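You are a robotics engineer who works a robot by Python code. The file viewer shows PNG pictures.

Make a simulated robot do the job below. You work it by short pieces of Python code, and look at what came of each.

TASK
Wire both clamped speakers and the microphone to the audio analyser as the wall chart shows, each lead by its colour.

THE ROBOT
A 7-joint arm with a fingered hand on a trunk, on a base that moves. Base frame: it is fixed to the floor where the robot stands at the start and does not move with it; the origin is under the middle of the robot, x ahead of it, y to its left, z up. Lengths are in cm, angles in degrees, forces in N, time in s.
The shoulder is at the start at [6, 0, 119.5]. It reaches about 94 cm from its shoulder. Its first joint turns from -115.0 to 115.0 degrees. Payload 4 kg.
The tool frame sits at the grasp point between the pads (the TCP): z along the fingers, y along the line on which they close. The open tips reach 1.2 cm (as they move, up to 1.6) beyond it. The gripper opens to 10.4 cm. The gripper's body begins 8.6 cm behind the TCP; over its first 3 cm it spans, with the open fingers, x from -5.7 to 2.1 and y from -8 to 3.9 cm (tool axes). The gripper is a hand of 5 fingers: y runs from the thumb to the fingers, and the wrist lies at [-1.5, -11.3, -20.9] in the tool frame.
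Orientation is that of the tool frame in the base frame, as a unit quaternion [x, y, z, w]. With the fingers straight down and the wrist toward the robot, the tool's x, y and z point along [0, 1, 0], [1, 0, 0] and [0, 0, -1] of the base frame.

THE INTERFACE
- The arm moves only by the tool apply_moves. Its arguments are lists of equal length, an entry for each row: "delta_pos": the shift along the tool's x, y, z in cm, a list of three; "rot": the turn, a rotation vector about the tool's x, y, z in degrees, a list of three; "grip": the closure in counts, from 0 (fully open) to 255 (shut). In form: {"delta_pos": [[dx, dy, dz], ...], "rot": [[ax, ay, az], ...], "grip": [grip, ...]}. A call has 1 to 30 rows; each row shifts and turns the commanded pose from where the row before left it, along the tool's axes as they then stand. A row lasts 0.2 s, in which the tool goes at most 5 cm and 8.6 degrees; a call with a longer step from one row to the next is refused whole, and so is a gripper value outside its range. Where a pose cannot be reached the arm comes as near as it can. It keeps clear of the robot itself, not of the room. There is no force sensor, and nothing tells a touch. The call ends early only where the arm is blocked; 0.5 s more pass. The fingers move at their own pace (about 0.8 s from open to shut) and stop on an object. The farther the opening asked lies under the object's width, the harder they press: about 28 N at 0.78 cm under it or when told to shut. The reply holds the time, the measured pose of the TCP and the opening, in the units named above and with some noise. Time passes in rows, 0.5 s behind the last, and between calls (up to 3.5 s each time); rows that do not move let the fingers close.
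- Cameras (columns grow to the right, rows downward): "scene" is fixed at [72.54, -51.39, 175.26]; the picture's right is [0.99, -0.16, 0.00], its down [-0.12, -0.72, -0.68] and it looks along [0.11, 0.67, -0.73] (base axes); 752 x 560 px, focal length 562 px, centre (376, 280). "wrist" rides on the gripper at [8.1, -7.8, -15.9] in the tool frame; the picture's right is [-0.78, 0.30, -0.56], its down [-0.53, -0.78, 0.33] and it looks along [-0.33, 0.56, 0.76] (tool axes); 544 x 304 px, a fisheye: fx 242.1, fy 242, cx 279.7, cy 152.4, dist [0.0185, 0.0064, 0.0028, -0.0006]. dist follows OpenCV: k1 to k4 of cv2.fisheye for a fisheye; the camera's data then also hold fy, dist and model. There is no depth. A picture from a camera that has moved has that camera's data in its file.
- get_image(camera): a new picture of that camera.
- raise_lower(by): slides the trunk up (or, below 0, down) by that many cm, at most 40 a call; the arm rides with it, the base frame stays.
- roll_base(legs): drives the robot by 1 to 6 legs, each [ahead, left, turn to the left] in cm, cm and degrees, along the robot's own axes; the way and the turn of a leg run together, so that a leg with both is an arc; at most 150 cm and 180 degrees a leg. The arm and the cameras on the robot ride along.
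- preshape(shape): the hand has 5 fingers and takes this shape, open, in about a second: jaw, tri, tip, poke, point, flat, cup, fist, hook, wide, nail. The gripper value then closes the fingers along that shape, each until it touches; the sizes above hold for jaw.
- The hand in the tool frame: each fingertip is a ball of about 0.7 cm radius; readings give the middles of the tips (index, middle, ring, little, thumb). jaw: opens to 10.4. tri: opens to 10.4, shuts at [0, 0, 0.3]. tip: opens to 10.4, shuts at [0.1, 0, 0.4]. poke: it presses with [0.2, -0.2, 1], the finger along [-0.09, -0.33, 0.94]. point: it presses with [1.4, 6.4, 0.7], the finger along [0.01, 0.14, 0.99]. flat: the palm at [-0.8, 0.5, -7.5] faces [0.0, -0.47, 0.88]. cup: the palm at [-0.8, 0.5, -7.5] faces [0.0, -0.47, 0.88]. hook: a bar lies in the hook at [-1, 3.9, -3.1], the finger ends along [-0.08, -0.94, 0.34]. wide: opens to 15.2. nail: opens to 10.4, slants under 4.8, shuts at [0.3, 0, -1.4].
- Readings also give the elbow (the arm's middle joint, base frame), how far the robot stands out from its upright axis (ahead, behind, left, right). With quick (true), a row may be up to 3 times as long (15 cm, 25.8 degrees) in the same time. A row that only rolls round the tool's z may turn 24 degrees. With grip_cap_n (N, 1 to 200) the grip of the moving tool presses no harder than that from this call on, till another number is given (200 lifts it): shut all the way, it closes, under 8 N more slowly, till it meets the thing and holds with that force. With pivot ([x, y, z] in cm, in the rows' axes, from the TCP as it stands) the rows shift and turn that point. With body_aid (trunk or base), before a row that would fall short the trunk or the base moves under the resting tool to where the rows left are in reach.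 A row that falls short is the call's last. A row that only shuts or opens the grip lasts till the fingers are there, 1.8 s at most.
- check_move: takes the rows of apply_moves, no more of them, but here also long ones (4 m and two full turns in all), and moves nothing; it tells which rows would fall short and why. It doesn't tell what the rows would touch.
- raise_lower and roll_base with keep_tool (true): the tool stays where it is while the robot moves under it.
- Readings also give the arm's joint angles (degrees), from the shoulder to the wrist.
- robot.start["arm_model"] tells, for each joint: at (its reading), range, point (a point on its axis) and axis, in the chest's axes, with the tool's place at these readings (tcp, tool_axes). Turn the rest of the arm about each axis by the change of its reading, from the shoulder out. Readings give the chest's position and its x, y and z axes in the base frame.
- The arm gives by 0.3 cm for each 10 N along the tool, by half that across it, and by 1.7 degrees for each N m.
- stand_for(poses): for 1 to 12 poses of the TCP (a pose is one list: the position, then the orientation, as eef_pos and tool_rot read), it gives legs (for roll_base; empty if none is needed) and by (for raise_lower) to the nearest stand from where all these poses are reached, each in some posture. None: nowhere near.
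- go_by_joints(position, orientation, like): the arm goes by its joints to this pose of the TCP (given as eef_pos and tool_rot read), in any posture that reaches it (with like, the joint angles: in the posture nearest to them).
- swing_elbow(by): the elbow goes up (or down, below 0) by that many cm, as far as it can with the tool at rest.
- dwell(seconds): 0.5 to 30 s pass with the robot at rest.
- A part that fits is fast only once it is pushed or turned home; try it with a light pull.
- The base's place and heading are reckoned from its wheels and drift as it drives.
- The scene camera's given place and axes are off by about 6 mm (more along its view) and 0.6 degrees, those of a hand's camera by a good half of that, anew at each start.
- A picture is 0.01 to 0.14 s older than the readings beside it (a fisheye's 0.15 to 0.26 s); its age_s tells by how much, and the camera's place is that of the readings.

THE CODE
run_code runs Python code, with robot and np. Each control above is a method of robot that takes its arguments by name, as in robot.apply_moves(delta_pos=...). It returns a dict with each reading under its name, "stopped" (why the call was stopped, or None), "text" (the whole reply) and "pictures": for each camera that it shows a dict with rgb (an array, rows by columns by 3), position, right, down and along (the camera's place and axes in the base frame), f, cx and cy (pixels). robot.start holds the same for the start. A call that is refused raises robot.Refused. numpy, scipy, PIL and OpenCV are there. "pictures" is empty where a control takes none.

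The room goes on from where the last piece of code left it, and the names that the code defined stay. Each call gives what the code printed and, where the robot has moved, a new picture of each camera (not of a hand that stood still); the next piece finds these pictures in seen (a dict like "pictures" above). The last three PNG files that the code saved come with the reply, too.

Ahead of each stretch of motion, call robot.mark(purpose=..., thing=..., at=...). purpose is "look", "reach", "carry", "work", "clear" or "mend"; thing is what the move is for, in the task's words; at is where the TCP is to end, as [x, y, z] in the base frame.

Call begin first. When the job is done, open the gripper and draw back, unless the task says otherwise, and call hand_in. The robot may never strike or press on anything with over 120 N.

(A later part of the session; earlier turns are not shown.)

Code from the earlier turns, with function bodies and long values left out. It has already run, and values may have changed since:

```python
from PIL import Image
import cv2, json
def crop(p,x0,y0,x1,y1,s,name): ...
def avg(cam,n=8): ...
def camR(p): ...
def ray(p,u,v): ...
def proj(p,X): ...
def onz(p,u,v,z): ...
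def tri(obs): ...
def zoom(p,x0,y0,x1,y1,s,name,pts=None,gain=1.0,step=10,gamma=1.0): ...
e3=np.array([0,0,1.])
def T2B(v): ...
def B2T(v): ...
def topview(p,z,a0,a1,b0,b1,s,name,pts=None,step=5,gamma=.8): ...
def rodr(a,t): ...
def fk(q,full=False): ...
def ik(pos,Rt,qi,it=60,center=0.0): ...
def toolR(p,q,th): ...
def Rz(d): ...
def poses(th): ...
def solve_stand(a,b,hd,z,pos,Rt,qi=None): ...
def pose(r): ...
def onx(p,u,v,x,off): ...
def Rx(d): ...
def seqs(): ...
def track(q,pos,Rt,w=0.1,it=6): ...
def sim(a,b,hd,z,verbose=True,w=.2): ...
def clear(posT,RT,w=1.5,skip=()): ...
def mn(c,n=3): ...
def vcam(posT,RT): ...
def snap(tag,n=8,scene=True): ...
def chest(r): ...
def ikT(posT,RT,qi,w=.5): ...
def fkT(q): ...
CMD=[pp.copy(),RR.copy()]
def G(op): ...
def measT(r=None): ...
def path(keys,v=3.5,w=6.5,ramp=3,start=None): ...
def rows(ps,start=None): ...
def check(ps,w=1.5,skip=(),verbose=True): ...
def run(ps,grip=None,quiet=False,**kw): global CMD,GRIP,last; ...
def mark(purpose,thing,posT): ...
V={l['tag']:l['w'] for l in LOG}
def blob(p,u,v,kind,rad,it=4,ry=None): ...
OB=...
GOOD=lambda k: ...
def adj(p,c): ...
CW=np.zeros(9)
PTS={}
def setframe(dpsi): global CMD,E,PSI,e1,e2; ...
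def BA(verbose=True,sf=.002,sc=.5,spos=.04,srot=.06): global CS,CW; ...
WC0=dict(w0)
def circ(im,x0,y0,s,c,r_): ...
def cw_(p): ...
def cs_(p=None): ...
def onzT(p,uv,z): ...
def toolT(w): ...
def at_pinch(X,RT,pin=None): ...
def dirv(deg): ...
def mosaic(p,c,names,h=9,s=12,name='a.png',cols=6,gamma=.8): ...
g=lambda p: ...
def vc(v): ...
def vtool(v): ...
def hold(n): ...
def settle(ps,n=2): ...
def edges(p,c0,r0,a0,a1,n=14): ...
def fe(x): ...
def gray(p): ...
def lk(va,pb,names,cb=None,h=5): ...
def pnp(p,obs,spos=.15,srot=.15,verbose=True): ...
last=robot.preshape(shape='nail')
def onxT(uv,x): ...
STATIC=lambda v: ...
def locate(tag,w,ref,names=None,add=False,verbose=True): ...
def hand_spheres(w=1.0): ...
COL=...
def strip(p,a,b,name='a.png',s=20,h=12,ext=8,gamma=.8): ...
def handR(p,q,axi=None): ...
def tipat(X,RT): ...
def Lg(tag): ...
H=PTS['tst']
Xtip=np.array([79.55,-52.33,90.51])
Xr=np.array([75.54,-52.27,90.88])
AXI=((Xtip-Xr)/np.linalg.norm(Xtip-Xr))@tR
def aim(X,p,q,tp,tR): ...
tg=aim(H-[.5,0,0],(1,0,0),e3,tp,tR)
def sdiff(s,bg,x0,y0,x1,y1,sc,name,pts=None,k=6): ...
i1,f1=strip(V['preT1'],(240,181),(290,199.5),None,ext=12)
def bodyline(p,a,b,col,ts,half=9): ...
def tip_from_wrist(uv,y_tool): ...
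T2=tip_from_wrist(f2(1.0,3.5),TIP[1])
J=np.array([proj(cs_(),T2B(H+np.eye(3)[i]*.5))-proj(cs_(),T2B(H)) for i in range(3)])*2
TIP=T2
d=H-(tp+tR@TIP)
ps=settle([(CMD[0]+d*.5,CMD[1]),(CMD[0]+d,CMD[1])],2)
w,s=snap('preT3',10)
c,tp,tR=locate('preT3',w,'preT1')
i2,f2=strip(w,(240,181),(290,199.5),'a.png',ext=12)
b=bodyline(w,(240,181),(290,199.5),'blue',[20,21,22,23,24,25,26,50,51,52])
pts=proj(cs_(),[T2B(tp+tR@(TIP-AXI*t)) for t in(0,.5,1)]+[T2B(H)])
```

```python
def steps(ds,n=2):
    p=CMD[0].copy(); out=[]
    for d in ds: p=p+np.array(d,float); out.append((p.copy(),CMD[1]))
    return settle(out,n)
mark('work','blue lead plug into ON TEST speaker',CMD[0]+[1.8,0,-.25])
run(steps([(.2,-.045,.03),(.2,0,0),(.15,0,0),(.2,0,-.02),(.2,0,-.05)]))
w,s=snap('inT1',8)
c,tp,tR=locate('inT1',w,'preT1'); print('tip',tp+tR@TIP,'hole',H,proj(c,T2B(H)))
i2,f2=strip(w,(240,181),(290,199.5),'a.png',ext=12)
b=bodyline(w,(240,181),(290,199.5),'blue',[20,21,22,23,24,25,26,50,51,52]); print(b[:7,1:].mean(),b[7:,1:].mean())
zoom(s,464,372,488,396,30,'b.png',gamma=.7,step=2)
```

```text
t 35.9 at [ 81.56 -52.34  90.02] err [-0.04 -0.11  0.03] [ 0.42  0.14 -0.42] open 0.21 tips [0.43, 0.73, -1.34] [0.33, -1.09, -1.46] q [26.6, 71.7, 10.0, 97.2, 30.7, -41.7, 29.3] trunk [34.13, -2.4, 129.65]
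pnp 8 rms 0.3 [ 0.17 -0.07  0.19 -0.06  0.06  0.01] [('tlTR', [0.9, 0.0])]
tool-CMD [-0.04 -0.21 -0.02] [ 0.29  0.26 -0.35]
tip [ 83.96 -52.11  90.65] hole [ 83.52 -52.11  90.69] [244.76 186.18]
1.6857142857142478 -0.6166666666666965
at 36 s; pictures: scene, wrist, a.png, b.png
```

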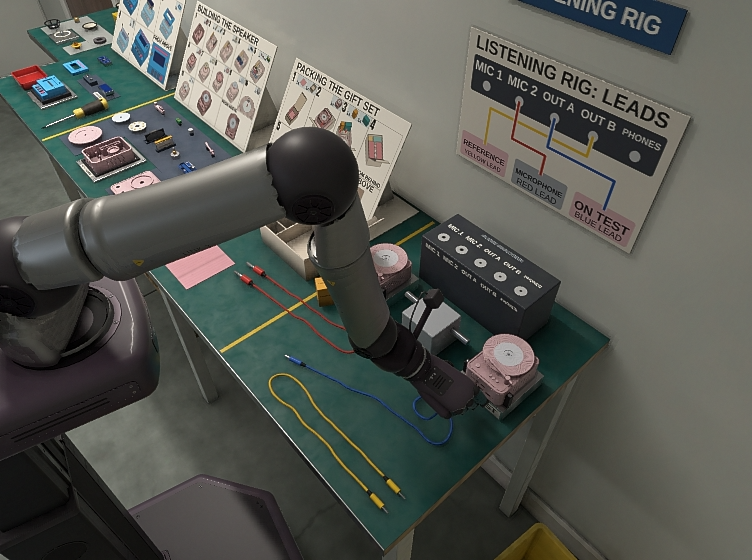

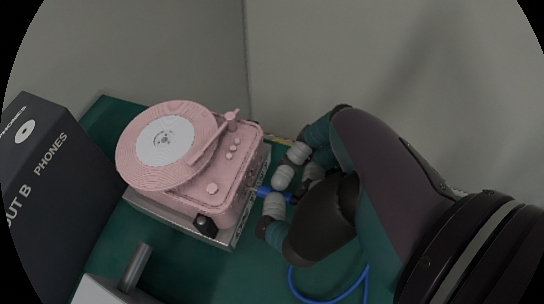

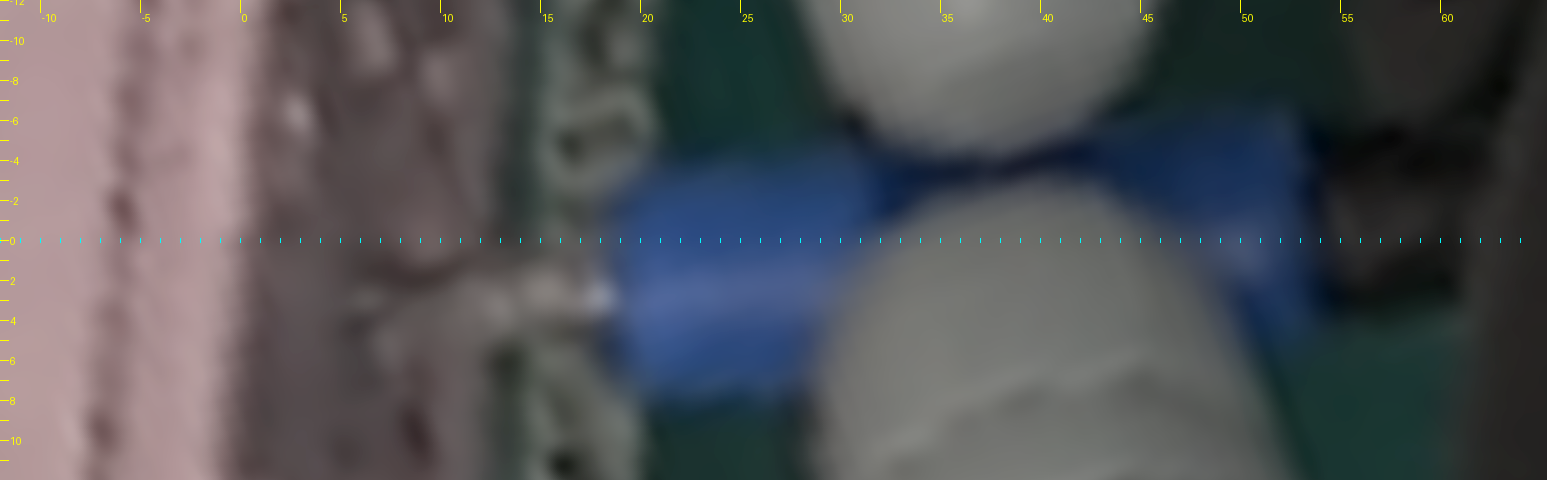

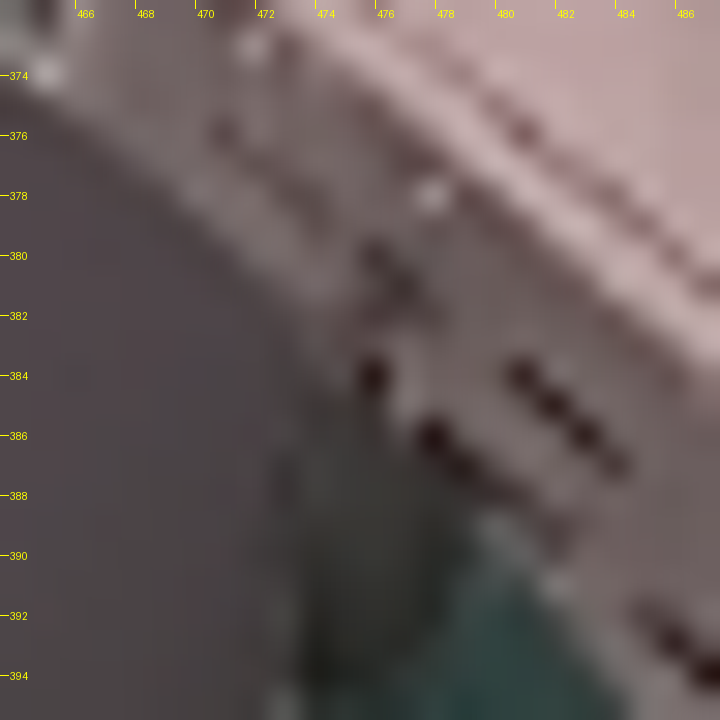

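```python
run(steps([(.2,0,-.08),(.25,0,-.07),(.25,0,-.03),(.25,0,0),(.2,0,0)]),grip_cap_n=10)
w,s=snap('inT2',8)
c,tp,tR=locate('inT2',w,'preT1'); print('tip',tp+tR@TIP,'hole',H,proj(c,T2B(H)))
i2,f2=strip(w,(240,181),(290,199.5),'a.png',ext=12)
def tn(uv,a=(240,181),b=(290,199.5)):
    a=np.array(a,float);b=np.array(b,float);d=(b-a)/np.linalg.norm(b-a);n=np.array([-d[1],d[0]]); return (np.array(uv)-a)@np.array([d,n]).T
print(tn(proj(c,T2B(H))))
```

```text
t 37.7 at [ 82.65 -52.33  89.93] err [-0.1  -0.09  0.12] [ 0.05 -0.01 -0.16] open 0.13 tips [0.71, 0.74, -1.25] [0.13, -1.1, -1.54] q [25.7, 72.5, 9.8, 95.0, 32.0, -40.9, 28.3] trunk [34.12, -2.42, 129.65]
pnp 4 rms 0.29 [ 0.13 -0.1   0.12 -0.05  0.01 -0.07] []
tool-CMD [-0.03 -0.3   0.03] [-0.04  0.07 -0.11]
tip [ 85.11 -52.19  90.52] hole [ 83.52 -52.11  90.69] [258.14 190.86]
[20.44  2.95]
at 38 s; pictures: scene, wrist, a.png
```

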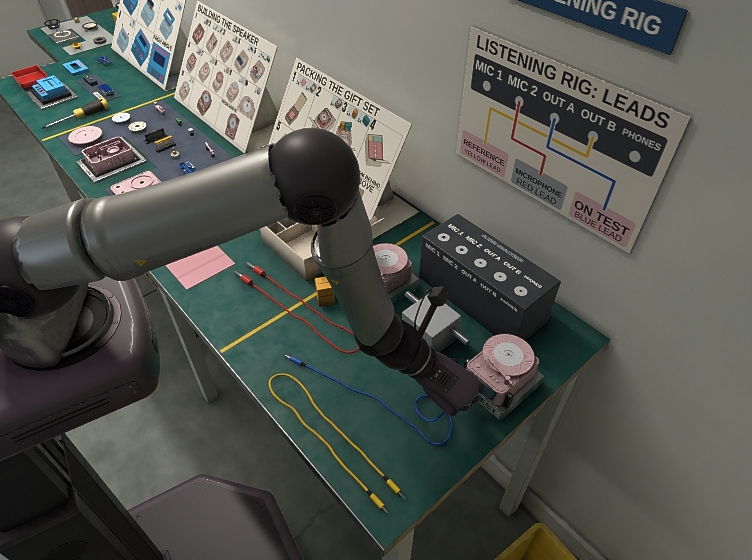

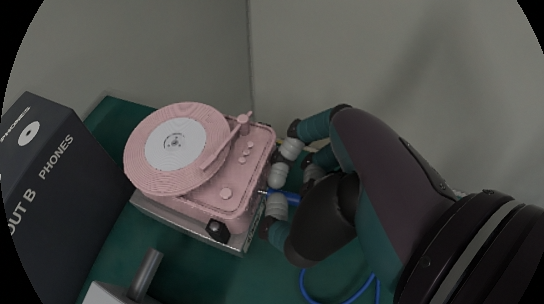

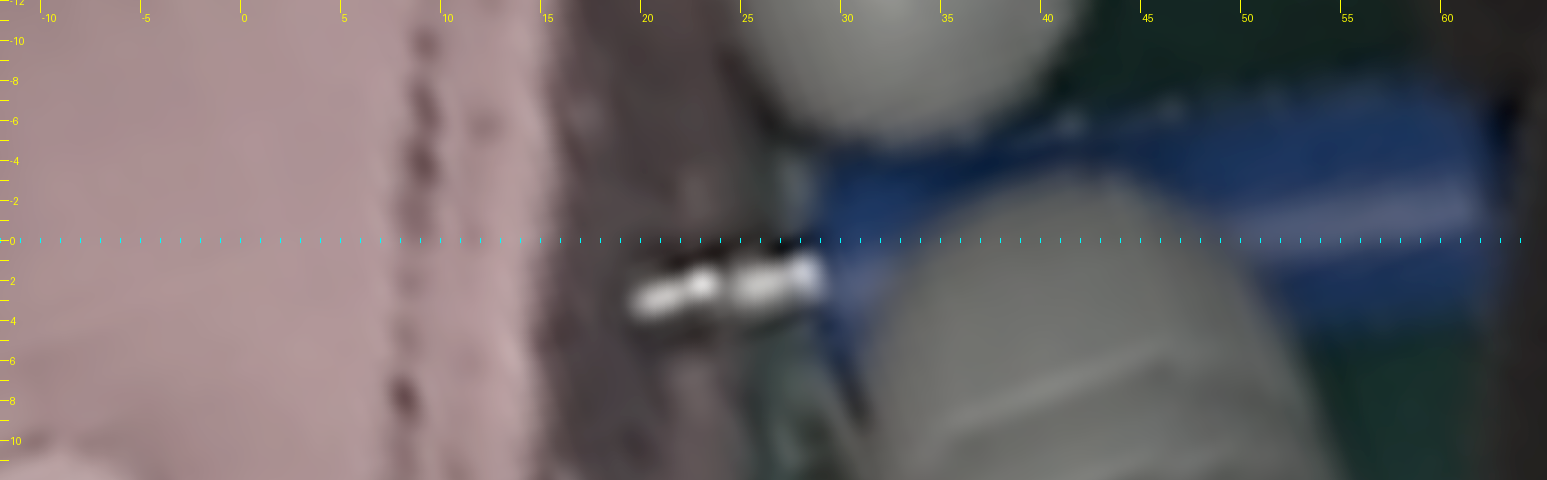

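```python
print([tn(proj(c,T2B(H-[x,0,0]))).round(2) for x in(0,.7,2,3.3)])
ft=np.array(last['fingertips'])[[0,4]]; print(tp+ft@tR.T)
mark('mend','blue lead plug',CMD[0]-[1.5,0,0])
ps=hold(2)+steps([(-.4,0,0),(-.6,0,0),(-.5,0,0)],2)
run(ps,214)
w,s=snap('inT3',8)
c,tp,tR=locate('inT3',w,'preT1')
i2,f2=strip(w,(240,181),(290,199.5),'a.png',ext=22,s=16,h=22)
print([tn(proj(c,T2B(H-[x,0,0]))).round(2) for x in(0,.7,2,3.3)])
ft=np.array(last['fingertips'])[[0,4]]; print(tp+ft@tR.T)
```

```text
[array([20.44,  2.95]), array([29.52,  2.55]), array([46.66,  1.71]), array([64.  ,  0.71])]
[[ 82.63 -53.28  91.27]
 [ 81.95 -51.45  91.19]]
t 39.8 at [ 81.34 -52.26  89.87] err [ 0.09 -0.02  0.06] [ 0.15  0.07 -0.01] open 1.71 tips [0.3, 1.61, -1.35] [0.17, -1.62, -1.54] q [26.9, 72.2, 9.9, 97.4, 29.7, -42.4, 29.9] trunk [34.14, -2.4, 129.65]
pnp 8 rms 0.3 [-0.05 -0.19  0.22  0.    0.08 -0.01] [('tlTR', [0.9, -0.1])]
tool-CMD [ 0.13 -0.17 -0.13] [ 0.07  0.16 -0.16]
[array([3.03, 1.35]), array([11.9 ,  1.02]), array([28.73,  0.29]), array([45.94, -0.59])]
[[ 80.91 -54.03  90.97]
 [ 80.64 -50.8   91.06]]
at 40 s; pictures: scene, wrist, a.png
```

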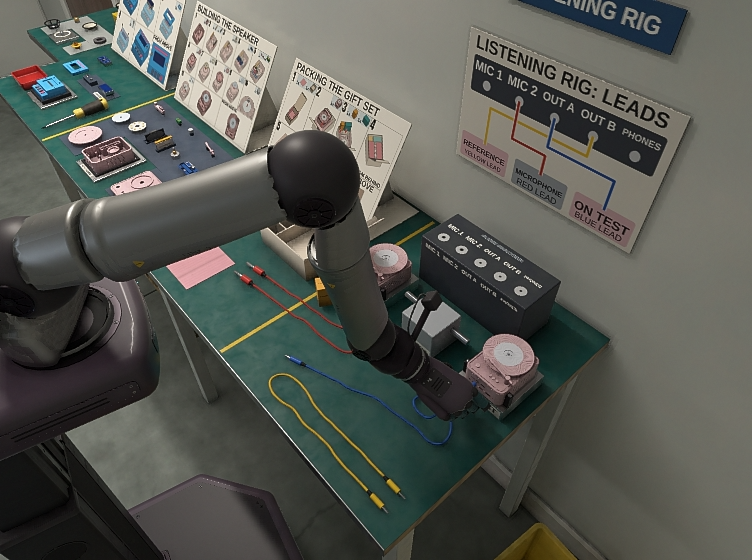

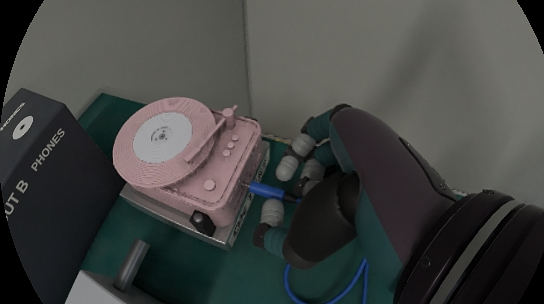

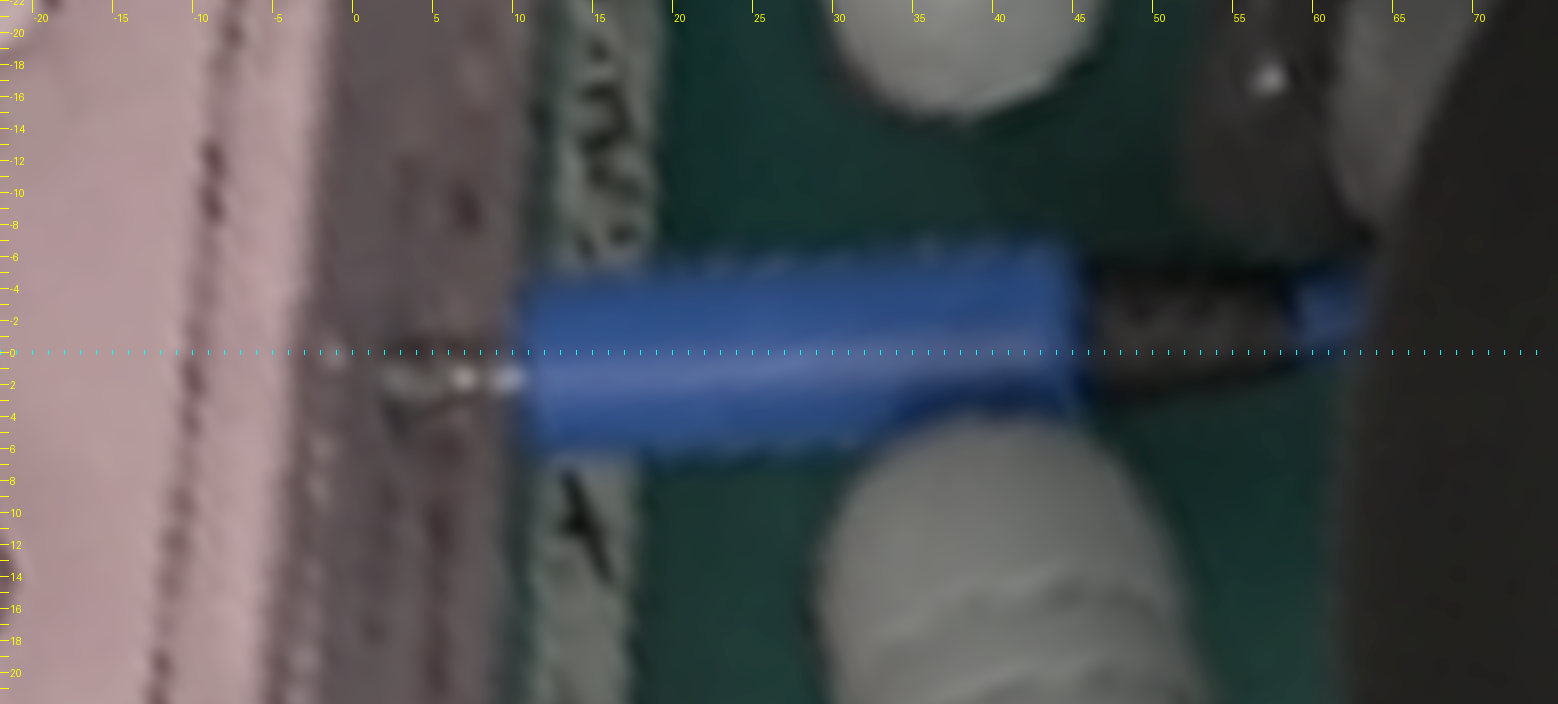

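```python
def aim_pinch(X,RT,tp,tR,pin=np.array([.36,-.18,-1.44])):
    return (CMD[0]+(np.array(X,float)-RT@pin)-tp,RT@tR.T@CMD[1])
RT=toolR(dirv(3),e3,29)
tg=aim_pinch((79.85,-52.15,H[2]+.1),RT,tp,tR); print(tg[0]-CMD[0])
run(path([tg],v=.6,w=2.5,ramp=1)); run(hold(2),255,grip_cap_n=5)
w,s=snap('inT4',8)
c,tp,tR=locate('inT4',w,'preT1')
i2,f2=strip(w,(240,181),(290,199.5),'a.png',ext=22,s=16,h=22)
print([tn(proj(c,T2B(H-[x,0,0]))).round(2) for x in(0,.63,2,3.26)])
ft=np.array(last['fingertips'])[[0,4]]; print(tp+ft@tR.T)
```

```text
[-1.14  0.1  -0.33]
t 40.8 at [ 80.11 -52.13  89.53] err [-0.    0.    0.05] [0.17 0.   0.19] open 1.71 tips [0.3, 1.61, -1.35] [0.17, -1.62, -1.54] q [25.7, 70.7, 7.9, 98.2, 31.8, -38.9, 25.8] trunk [34.14, -2.38, 129.65]
t 42.6 at [ 80.1  -52.17  89.54] err [-0.01 -0.04  0.06] [0.17 0.   0.19] open 0.13 tips [0.41, 0.56, -1.41] [0.26, -1.11, -1.46] q [25.7, 70.7, 7.9, 98.2, 31.9, -38.9, 25.8] trunk [34.13, -2.41, 129.65]
pnp 9 rms 0.41 [ 0.04 -0.05 -0.08 -0.06  0.12  0.03] [('tlTR', [1.0, -1.2])]
tool-CMD [ 0.03 -0.24  0.03] [ 0.03  0.09 -0.04]
[array([-12.53,  -2.43]), array([-4.57, -2.16]), array([13.15, -1.64]), array([29.82, -1.27])]
[[ 79.85 -52.95  90.94]
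 [ 79.6  -51.29  90.91]]
at 43 s; pictures: scene, wrist, a.png
```

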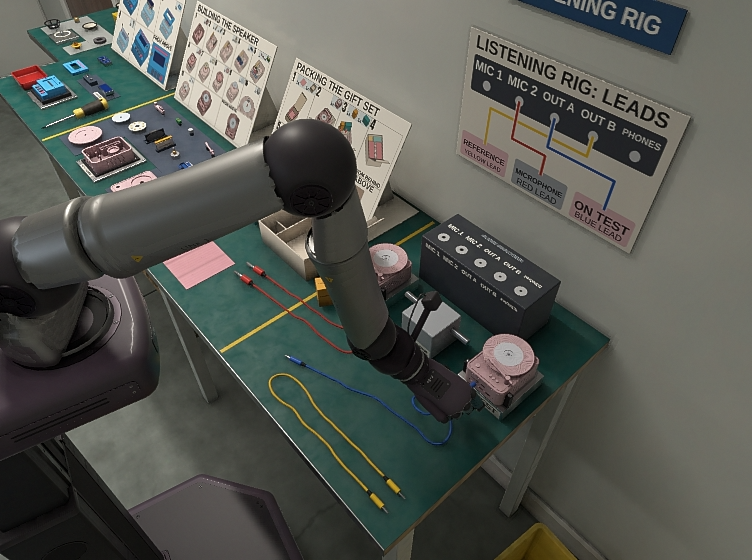

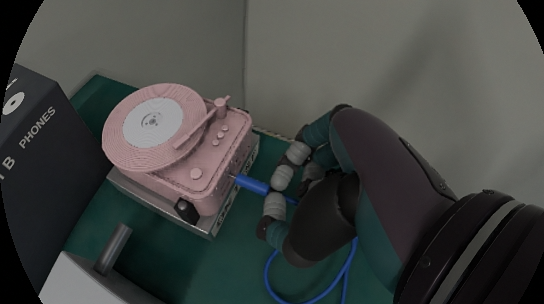

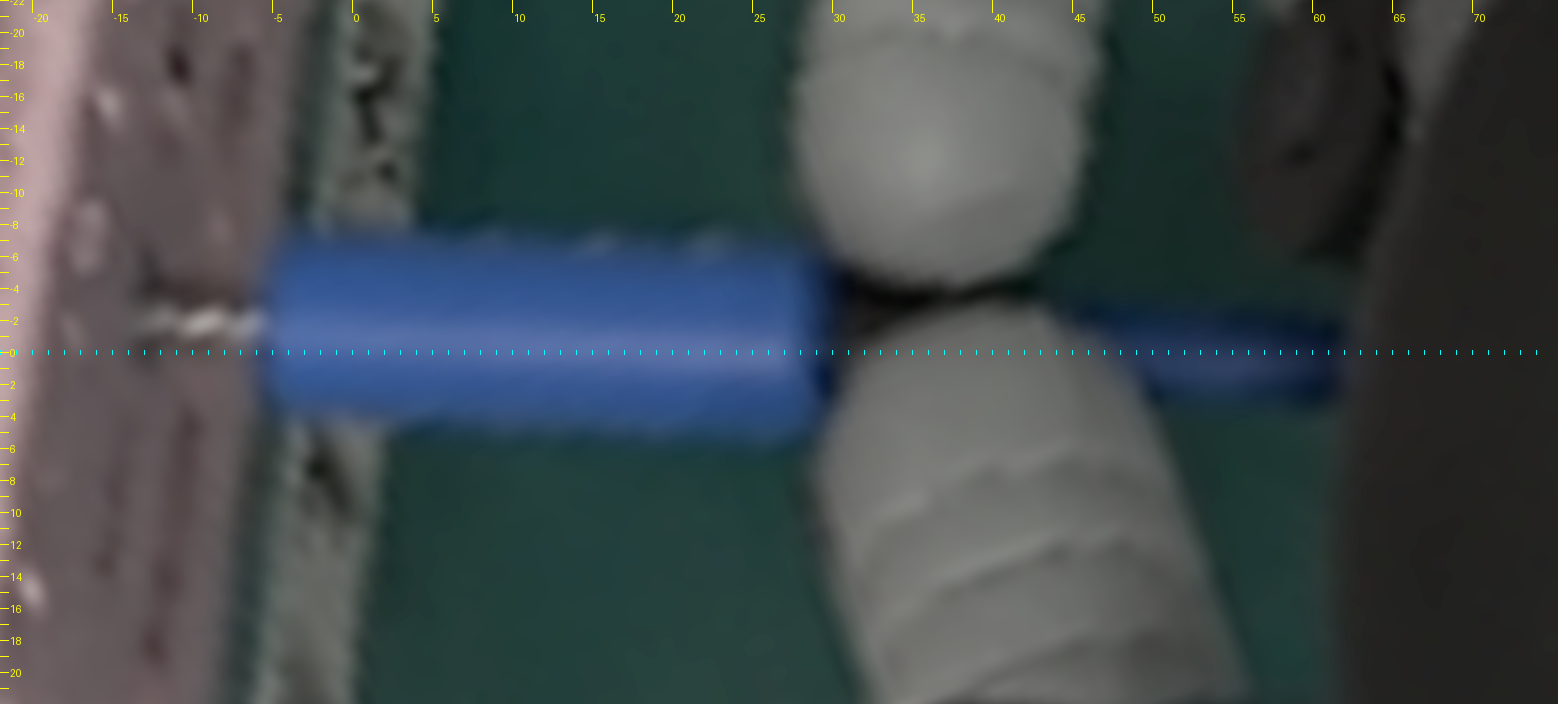

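```python
mark('work','blue lead plug into ON TEST speaker',CMD[0]+[1.1,0,0])
run(steps([(.2,0,-.02),(.25,0,-.02),(.25,0,0),(.2,0,0),(.2,0,0)]))
w,s=snap('inT5',8)
c,tp,tR=locate('inT5',w,'preT1')
i2,f2=strip(w,(240,181),(290,199.5),'a.png',ext=22,s=16,h=22)
print([tn(proj(c,T2B(H-[x,0,0]))).round(2) for x in(0,.63,2,3.26)])
```

```text
t 44.1 at [ 80.87 -52.18  89.4 ] err [-0.35 -0.05 -0.04] [ 0.26  0.12 -0.05] open 0.2 tips [0.42, 0.81, -1.23] [0.05, -1.07, -1.63] q [24.7, 71.2, 7.6, 96.5, 33.6, -37.9, 24.8] trunk [34.21, -2.48, 129.67]
pnp 9 rms 0.64 [-0.02 -0.16  0.12  0.    0.07 -0.01] [('tlTR', [1.4, -2.2])]
tool-CMD [-0.27 -0.22 -0.06] [ 0.09  0.15 -0.08]
[array([-2.66, -3.  ]), array([ 5.5 , -2.76]), array([23.58, -2.32]), array([40.51, -2.03])]
at 44 s; pictures: scene, wrist, a.png
```

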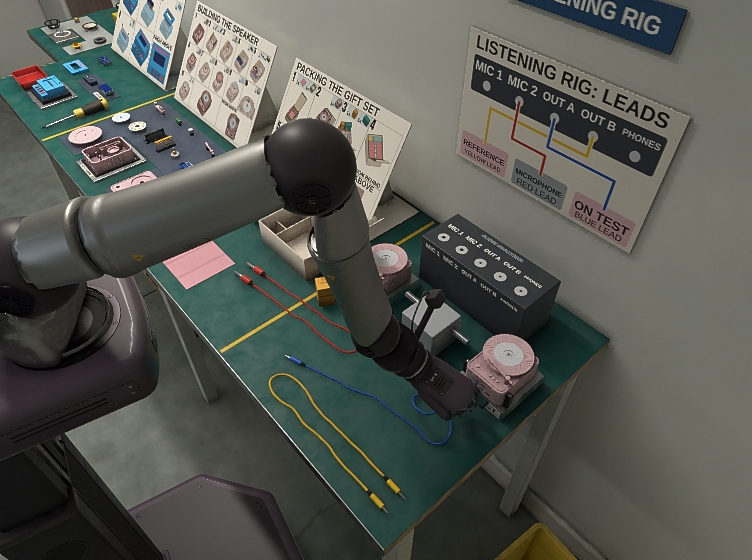

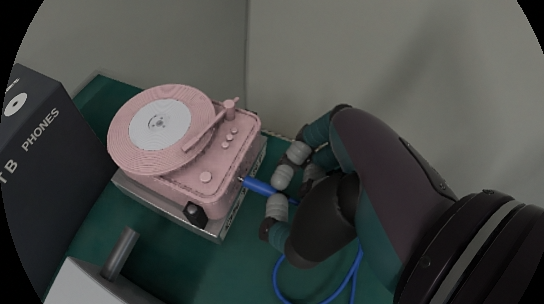

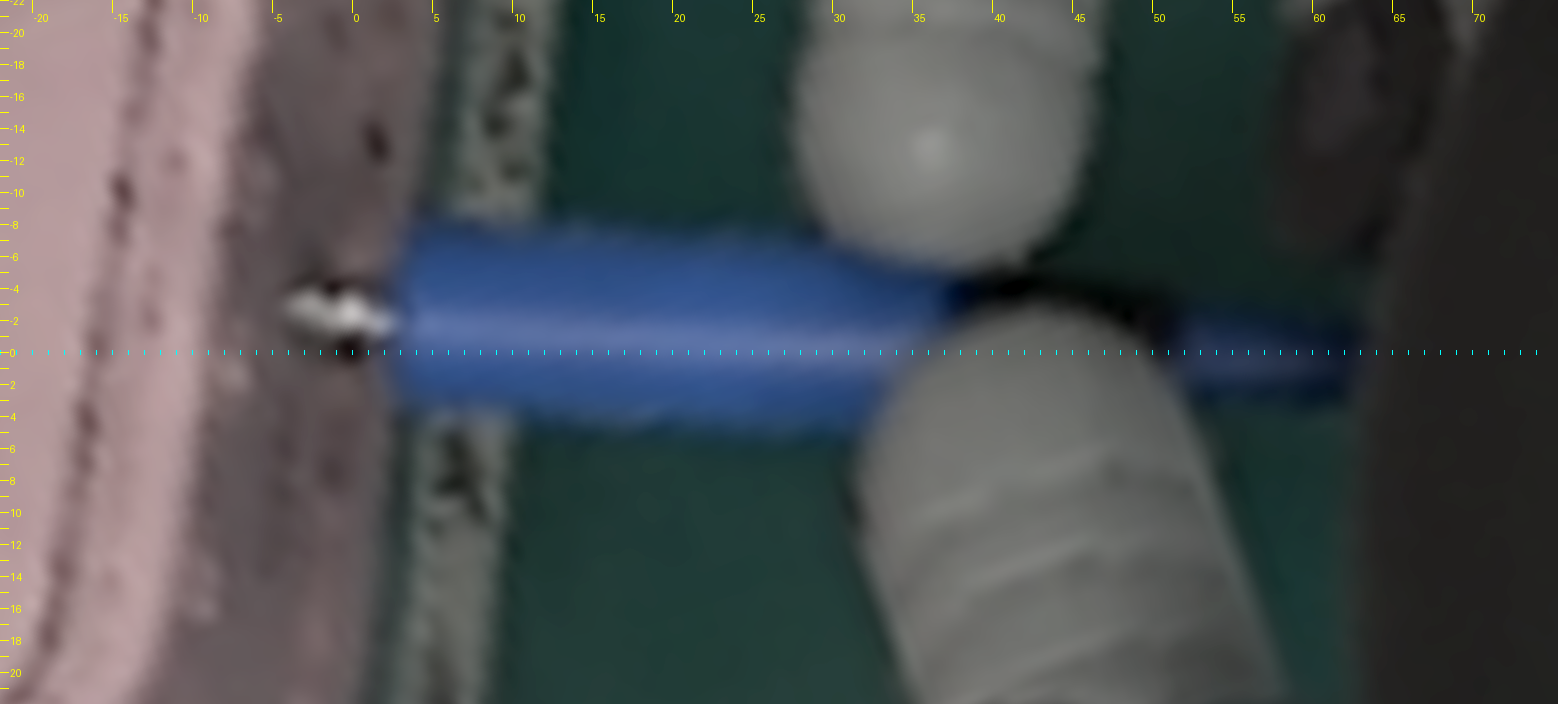

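```python
def wiggle(adv,r_,n,ax=np.array([1.,0,0]),u=np.array([0,1.,0]),v=np.array([0,0,1.]),bias=np.zeros(3),turns=1):
    out=[]
    for i in range(1,n+1):
        t=2*np.pi*turns*i/n; k=1 if i<n else 0
        out.append((CMD[0]+ax*adv*i/n+bias+k*r_*(u*np.cos(t)+v*np.sin(t)),CMD[1]))
    return out
run(settle(wiggle(.4,.09,7,bias=np.array([0,-.04,.02])),1),grip_cap_n=9)
w,s=snap('inT6',8)
c,tp,tR=locate('inT6',w,'preT1',names=['tK','tb1','tb2','tb3','tP','tdisc','tlTL','tlBL','aTRf','tBR','mTRb'])
i2,f2=strip(w,(240,181),(290,199.5),'a.png',ext=22,s=16,h=22)
print([tn(proj(c,T2B(H-[x,0,0]))).round(2) for x in(0,.63,2,3.26)])
```

```text
t 46.3 at [ 81.23 -52.25  89.42] err [-0.38 -0.07 -0.04] [ 0.26  0.12 -0.05] open 0.27 tips [0.42, 0.81, -1.23] [0.0, -1.09, -1.61] q [24.5, 71.3, 7.5, 96.0, 34.0, -37.5, 24.5] trunk [34.17, -2.5, 129.67]
pnp 4 rms 0.19 [ 0.   -0.06  0.09 -0.02 -0.    0.02] []
tool-CMD [-0.4  -0.26 -0.12] [ 0.15  0.12 -0.1 ]
[array([ 0.58, -2.11]), array([ 8.82, -1.88]), array([27.06, -1.47]), array([44.1 , -1.21])]
at 46 s; pictures: scene, wrist, a.png
```

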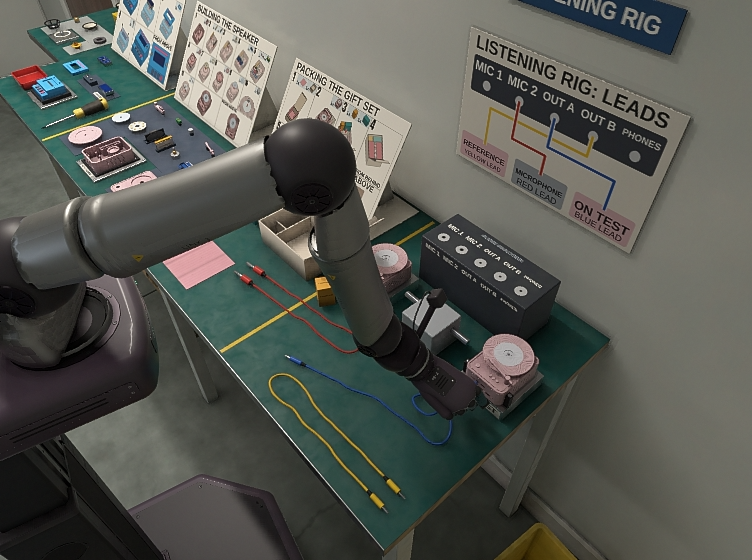

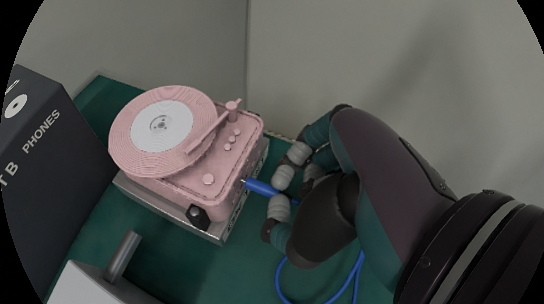

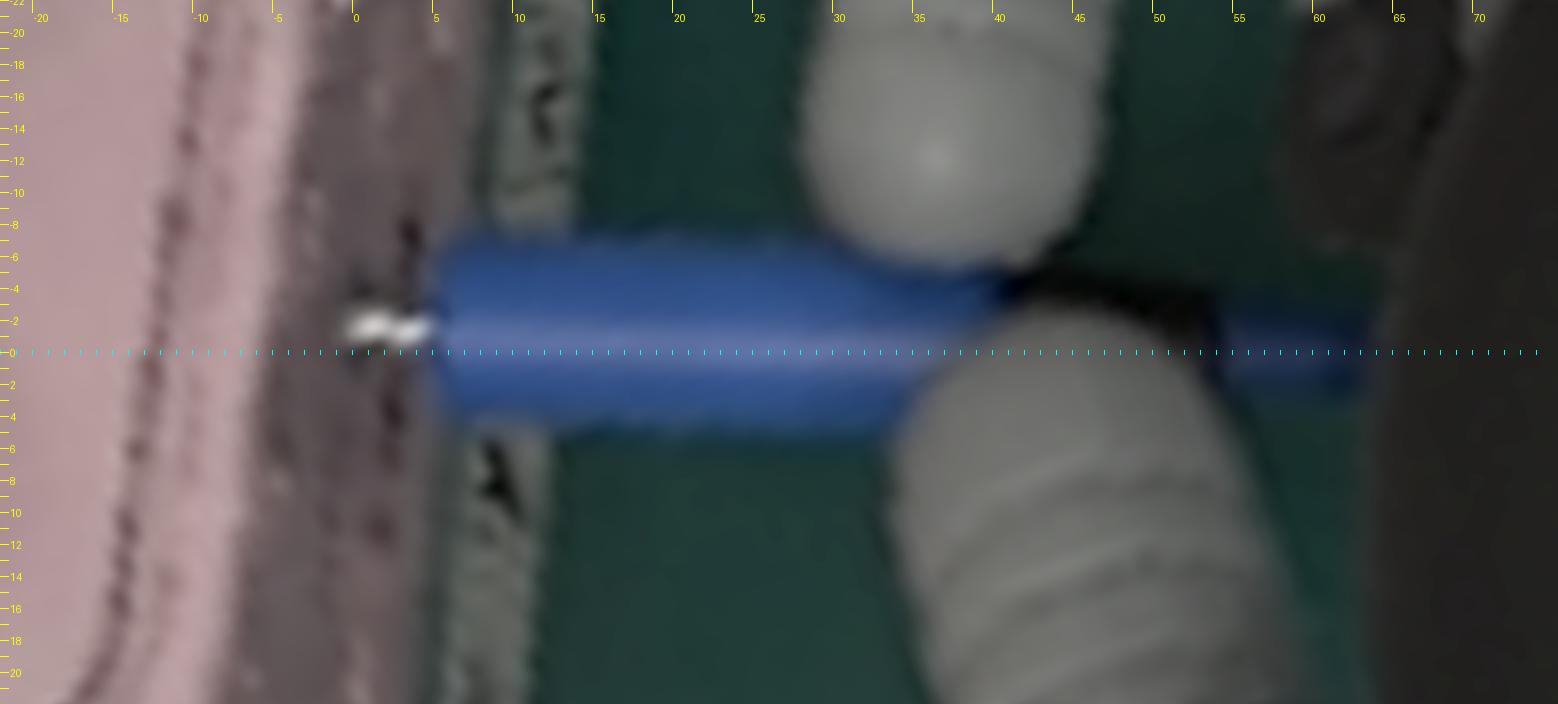

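```python
TN=['tK','tb1','tb2','tb3','tP','tdisc','tlTL','tlBL','aTRf','tBR','mTRb']
def lookT(tag,name='a.png'):
    global w,s,c,tp,tR
    w,s=snap(tag,8); c,tp,tR=locate(tag,w,'preT1',names=TN)
    a,b=proj(c,[T2B(H),T2B(H-[3.3,0,0])]); im,f=strip(w,a,b,name,ext=20,s=16,h=14); print('px/cm',np.linalg.norm(proj(c,T2B(H-[1,0,0]))-a)); return im
run(steps([(-.25,0,0),(-.3,0,0)]))
i1=lookT('inT7',None)
ims=[]
for v in('inT3','inT4','inT5','inT6'):
    a,b=proj(vc(v),[T2B(H),T2B(H-[3.3,0,0])]); ims.append(np.array(strip(V[v],a,b,None,ext=20,s=16,h=9)[0])[:,:1250])
Image.fromarray(np.vstack(ims+[np.array(i1)[:,:1250]])).save('a.png')
```

```text
t 47.3 at [ 81.04 -52.16  89.47] err [-0.03  0.02  0.01] [-0.04 -0.06  0.02] open 0.19 tips [0.42, 0.81, -1.23] [0.05, -1.08, -1.55] q [24.7, 71.1, 7.7, 96.7, 33.4, -38.0, 24.9] trunk [34.27, -2.27, 129.56]
pnp 5 rms 0.17 [ 0.11 -0.15  0.16 -0.08  0.12  0.04] []
tool-CMD [ 0.04 -0.16 -0.08] [0.06 0.01 0.04]
px/cm 13.030918491873528
at 47 s; pictures: scene, wrist, a.png
```

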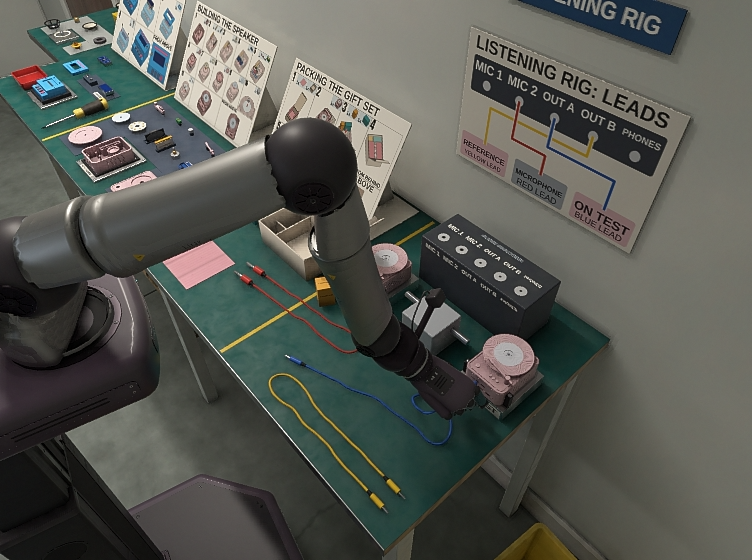

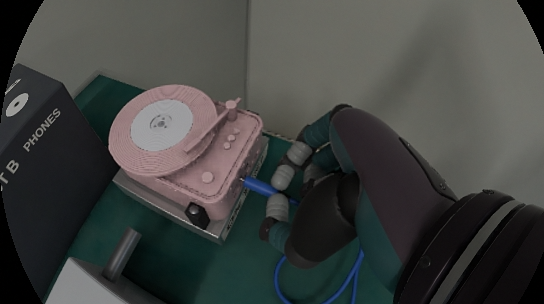

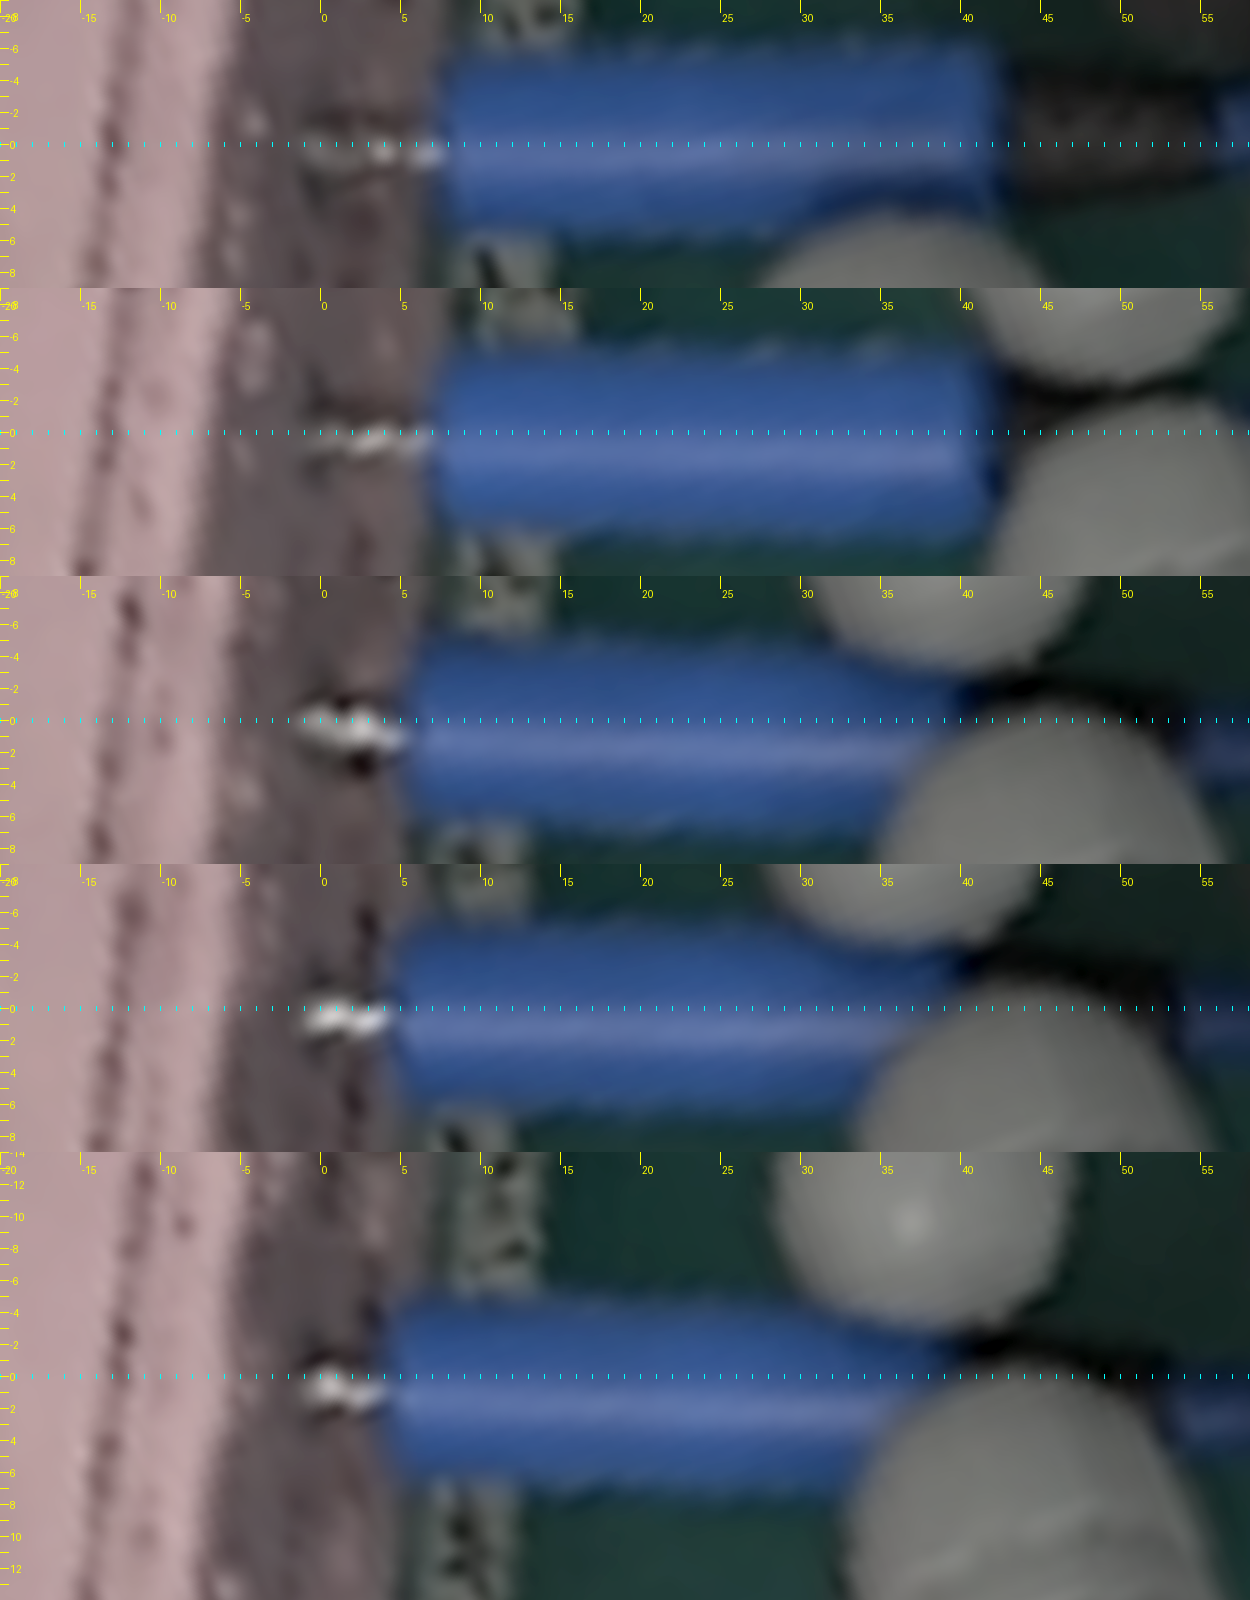

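```python
pin=np.array([.25,-.14,-1.4]); P0=CMD[0]+CMD[1]@pin; R0=CMD[1].copy(); ps=[]
for i in range(1,6):
    Rn=Rz(-13*i/5)@R0; ps.append((P0+np.array([.8*i/5,-.04*i/5,0])-Rn@pin,Rn))
run(settle(ps,5))
lookT('inT8');
```

```text
t 49.4 at [ 81.42 -52.23  89.35] err [-0.4   0.09 -0.11] [0.17 0.04 0.06] open 0.17 tips [0.54, 0.7, -1.38] [0.05, -1.08, -1.55] q [18.7, 71.7, 6.6, 93.0, 55.5, -39.7, 19.9] trunk [34.19, -2.28, 129.66]
pnp 2 rms 0.07 [ 0.04 -0.19  0.06 -0.    0.01  0.01] []
tool-CMD [-0.4  -0.12 -0.01] [0.11 0.18 0.12]
px/cm 13.390795652231121
at 49 s; pictures: scene, wrist, a.png
```

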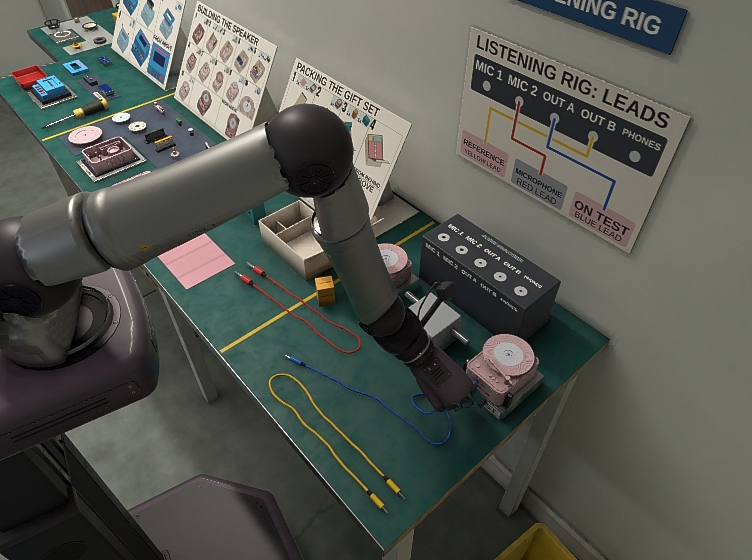

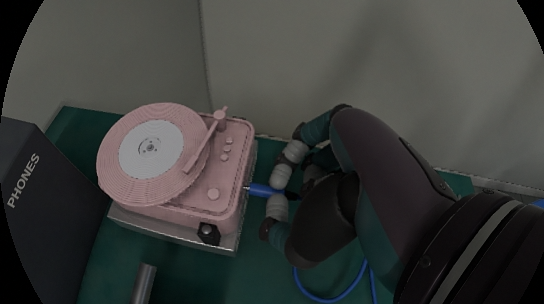

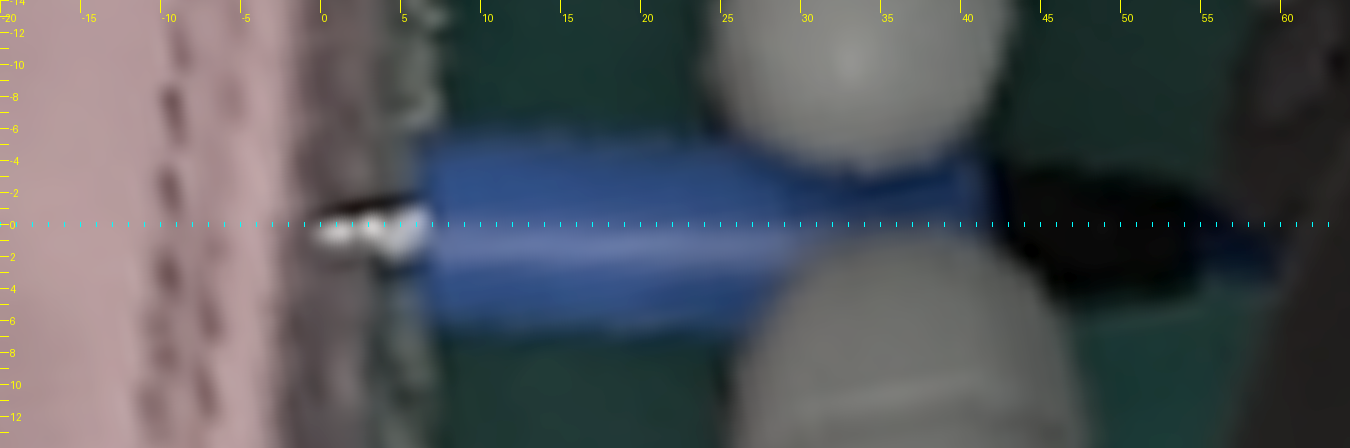

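```python
def addview(tag,ref,seed):
    OB[tag]=seed
run(steps([(-.25,0,0),(-.2,0,0),(-.15,0,0)]))
w,s=snap('inT9',8); V['inT9']=w
def both(tags,names=None):
    ims=[]
    for v in tags:
        a,b=proj(vc(v),[T2B(H),T2B(H-[3.3,0,0])]); ims.append(np.array(strip(V[v],a,b,None,ext=20,s=16,h=9)[0])[:,:1250])
    Image.fromarray(np.vstack(ims)).save('a.png')
# track from the last view
OB8={k:tuple(proj(vc('inT8'),T2B(PTS[k]))) for k in TN}
zoom(V['inT8'],0,80,300,304,4,'b.png',pts=list(OB8.values()),gamma=.7)
OB['inT8']={k:v for k,v in OB8.items() if 8<v[0]<536 and 8<v[1]<296}
c,tp,tR=locate('inT9',w,'inT8'); 
both(['inT8','inT9'])
```

```text
t 50.5 at [ 81.32 -52.27  89.55] err [0.1  0.05 0.09] [0.14 0.02 0.19] open 0.14 tips [0.54, 0.7, -1.38] [0.15, -1.24, -1.51] q [18.8, 71.5, 6.6, 93.6, 54.8, -40.0, 20.5] trunk [34.24, -2.39, 129.66]
pnp 8 rms 0.12 [ 0.14 -0.07  0.09 -0.03  0.   -0.07] []
tool-CMD [ 0.08 -0.08  0.05] [-0.04  0.13  0.15]
at 51 s; pictures: scene, wrist, b.png, a.png
```

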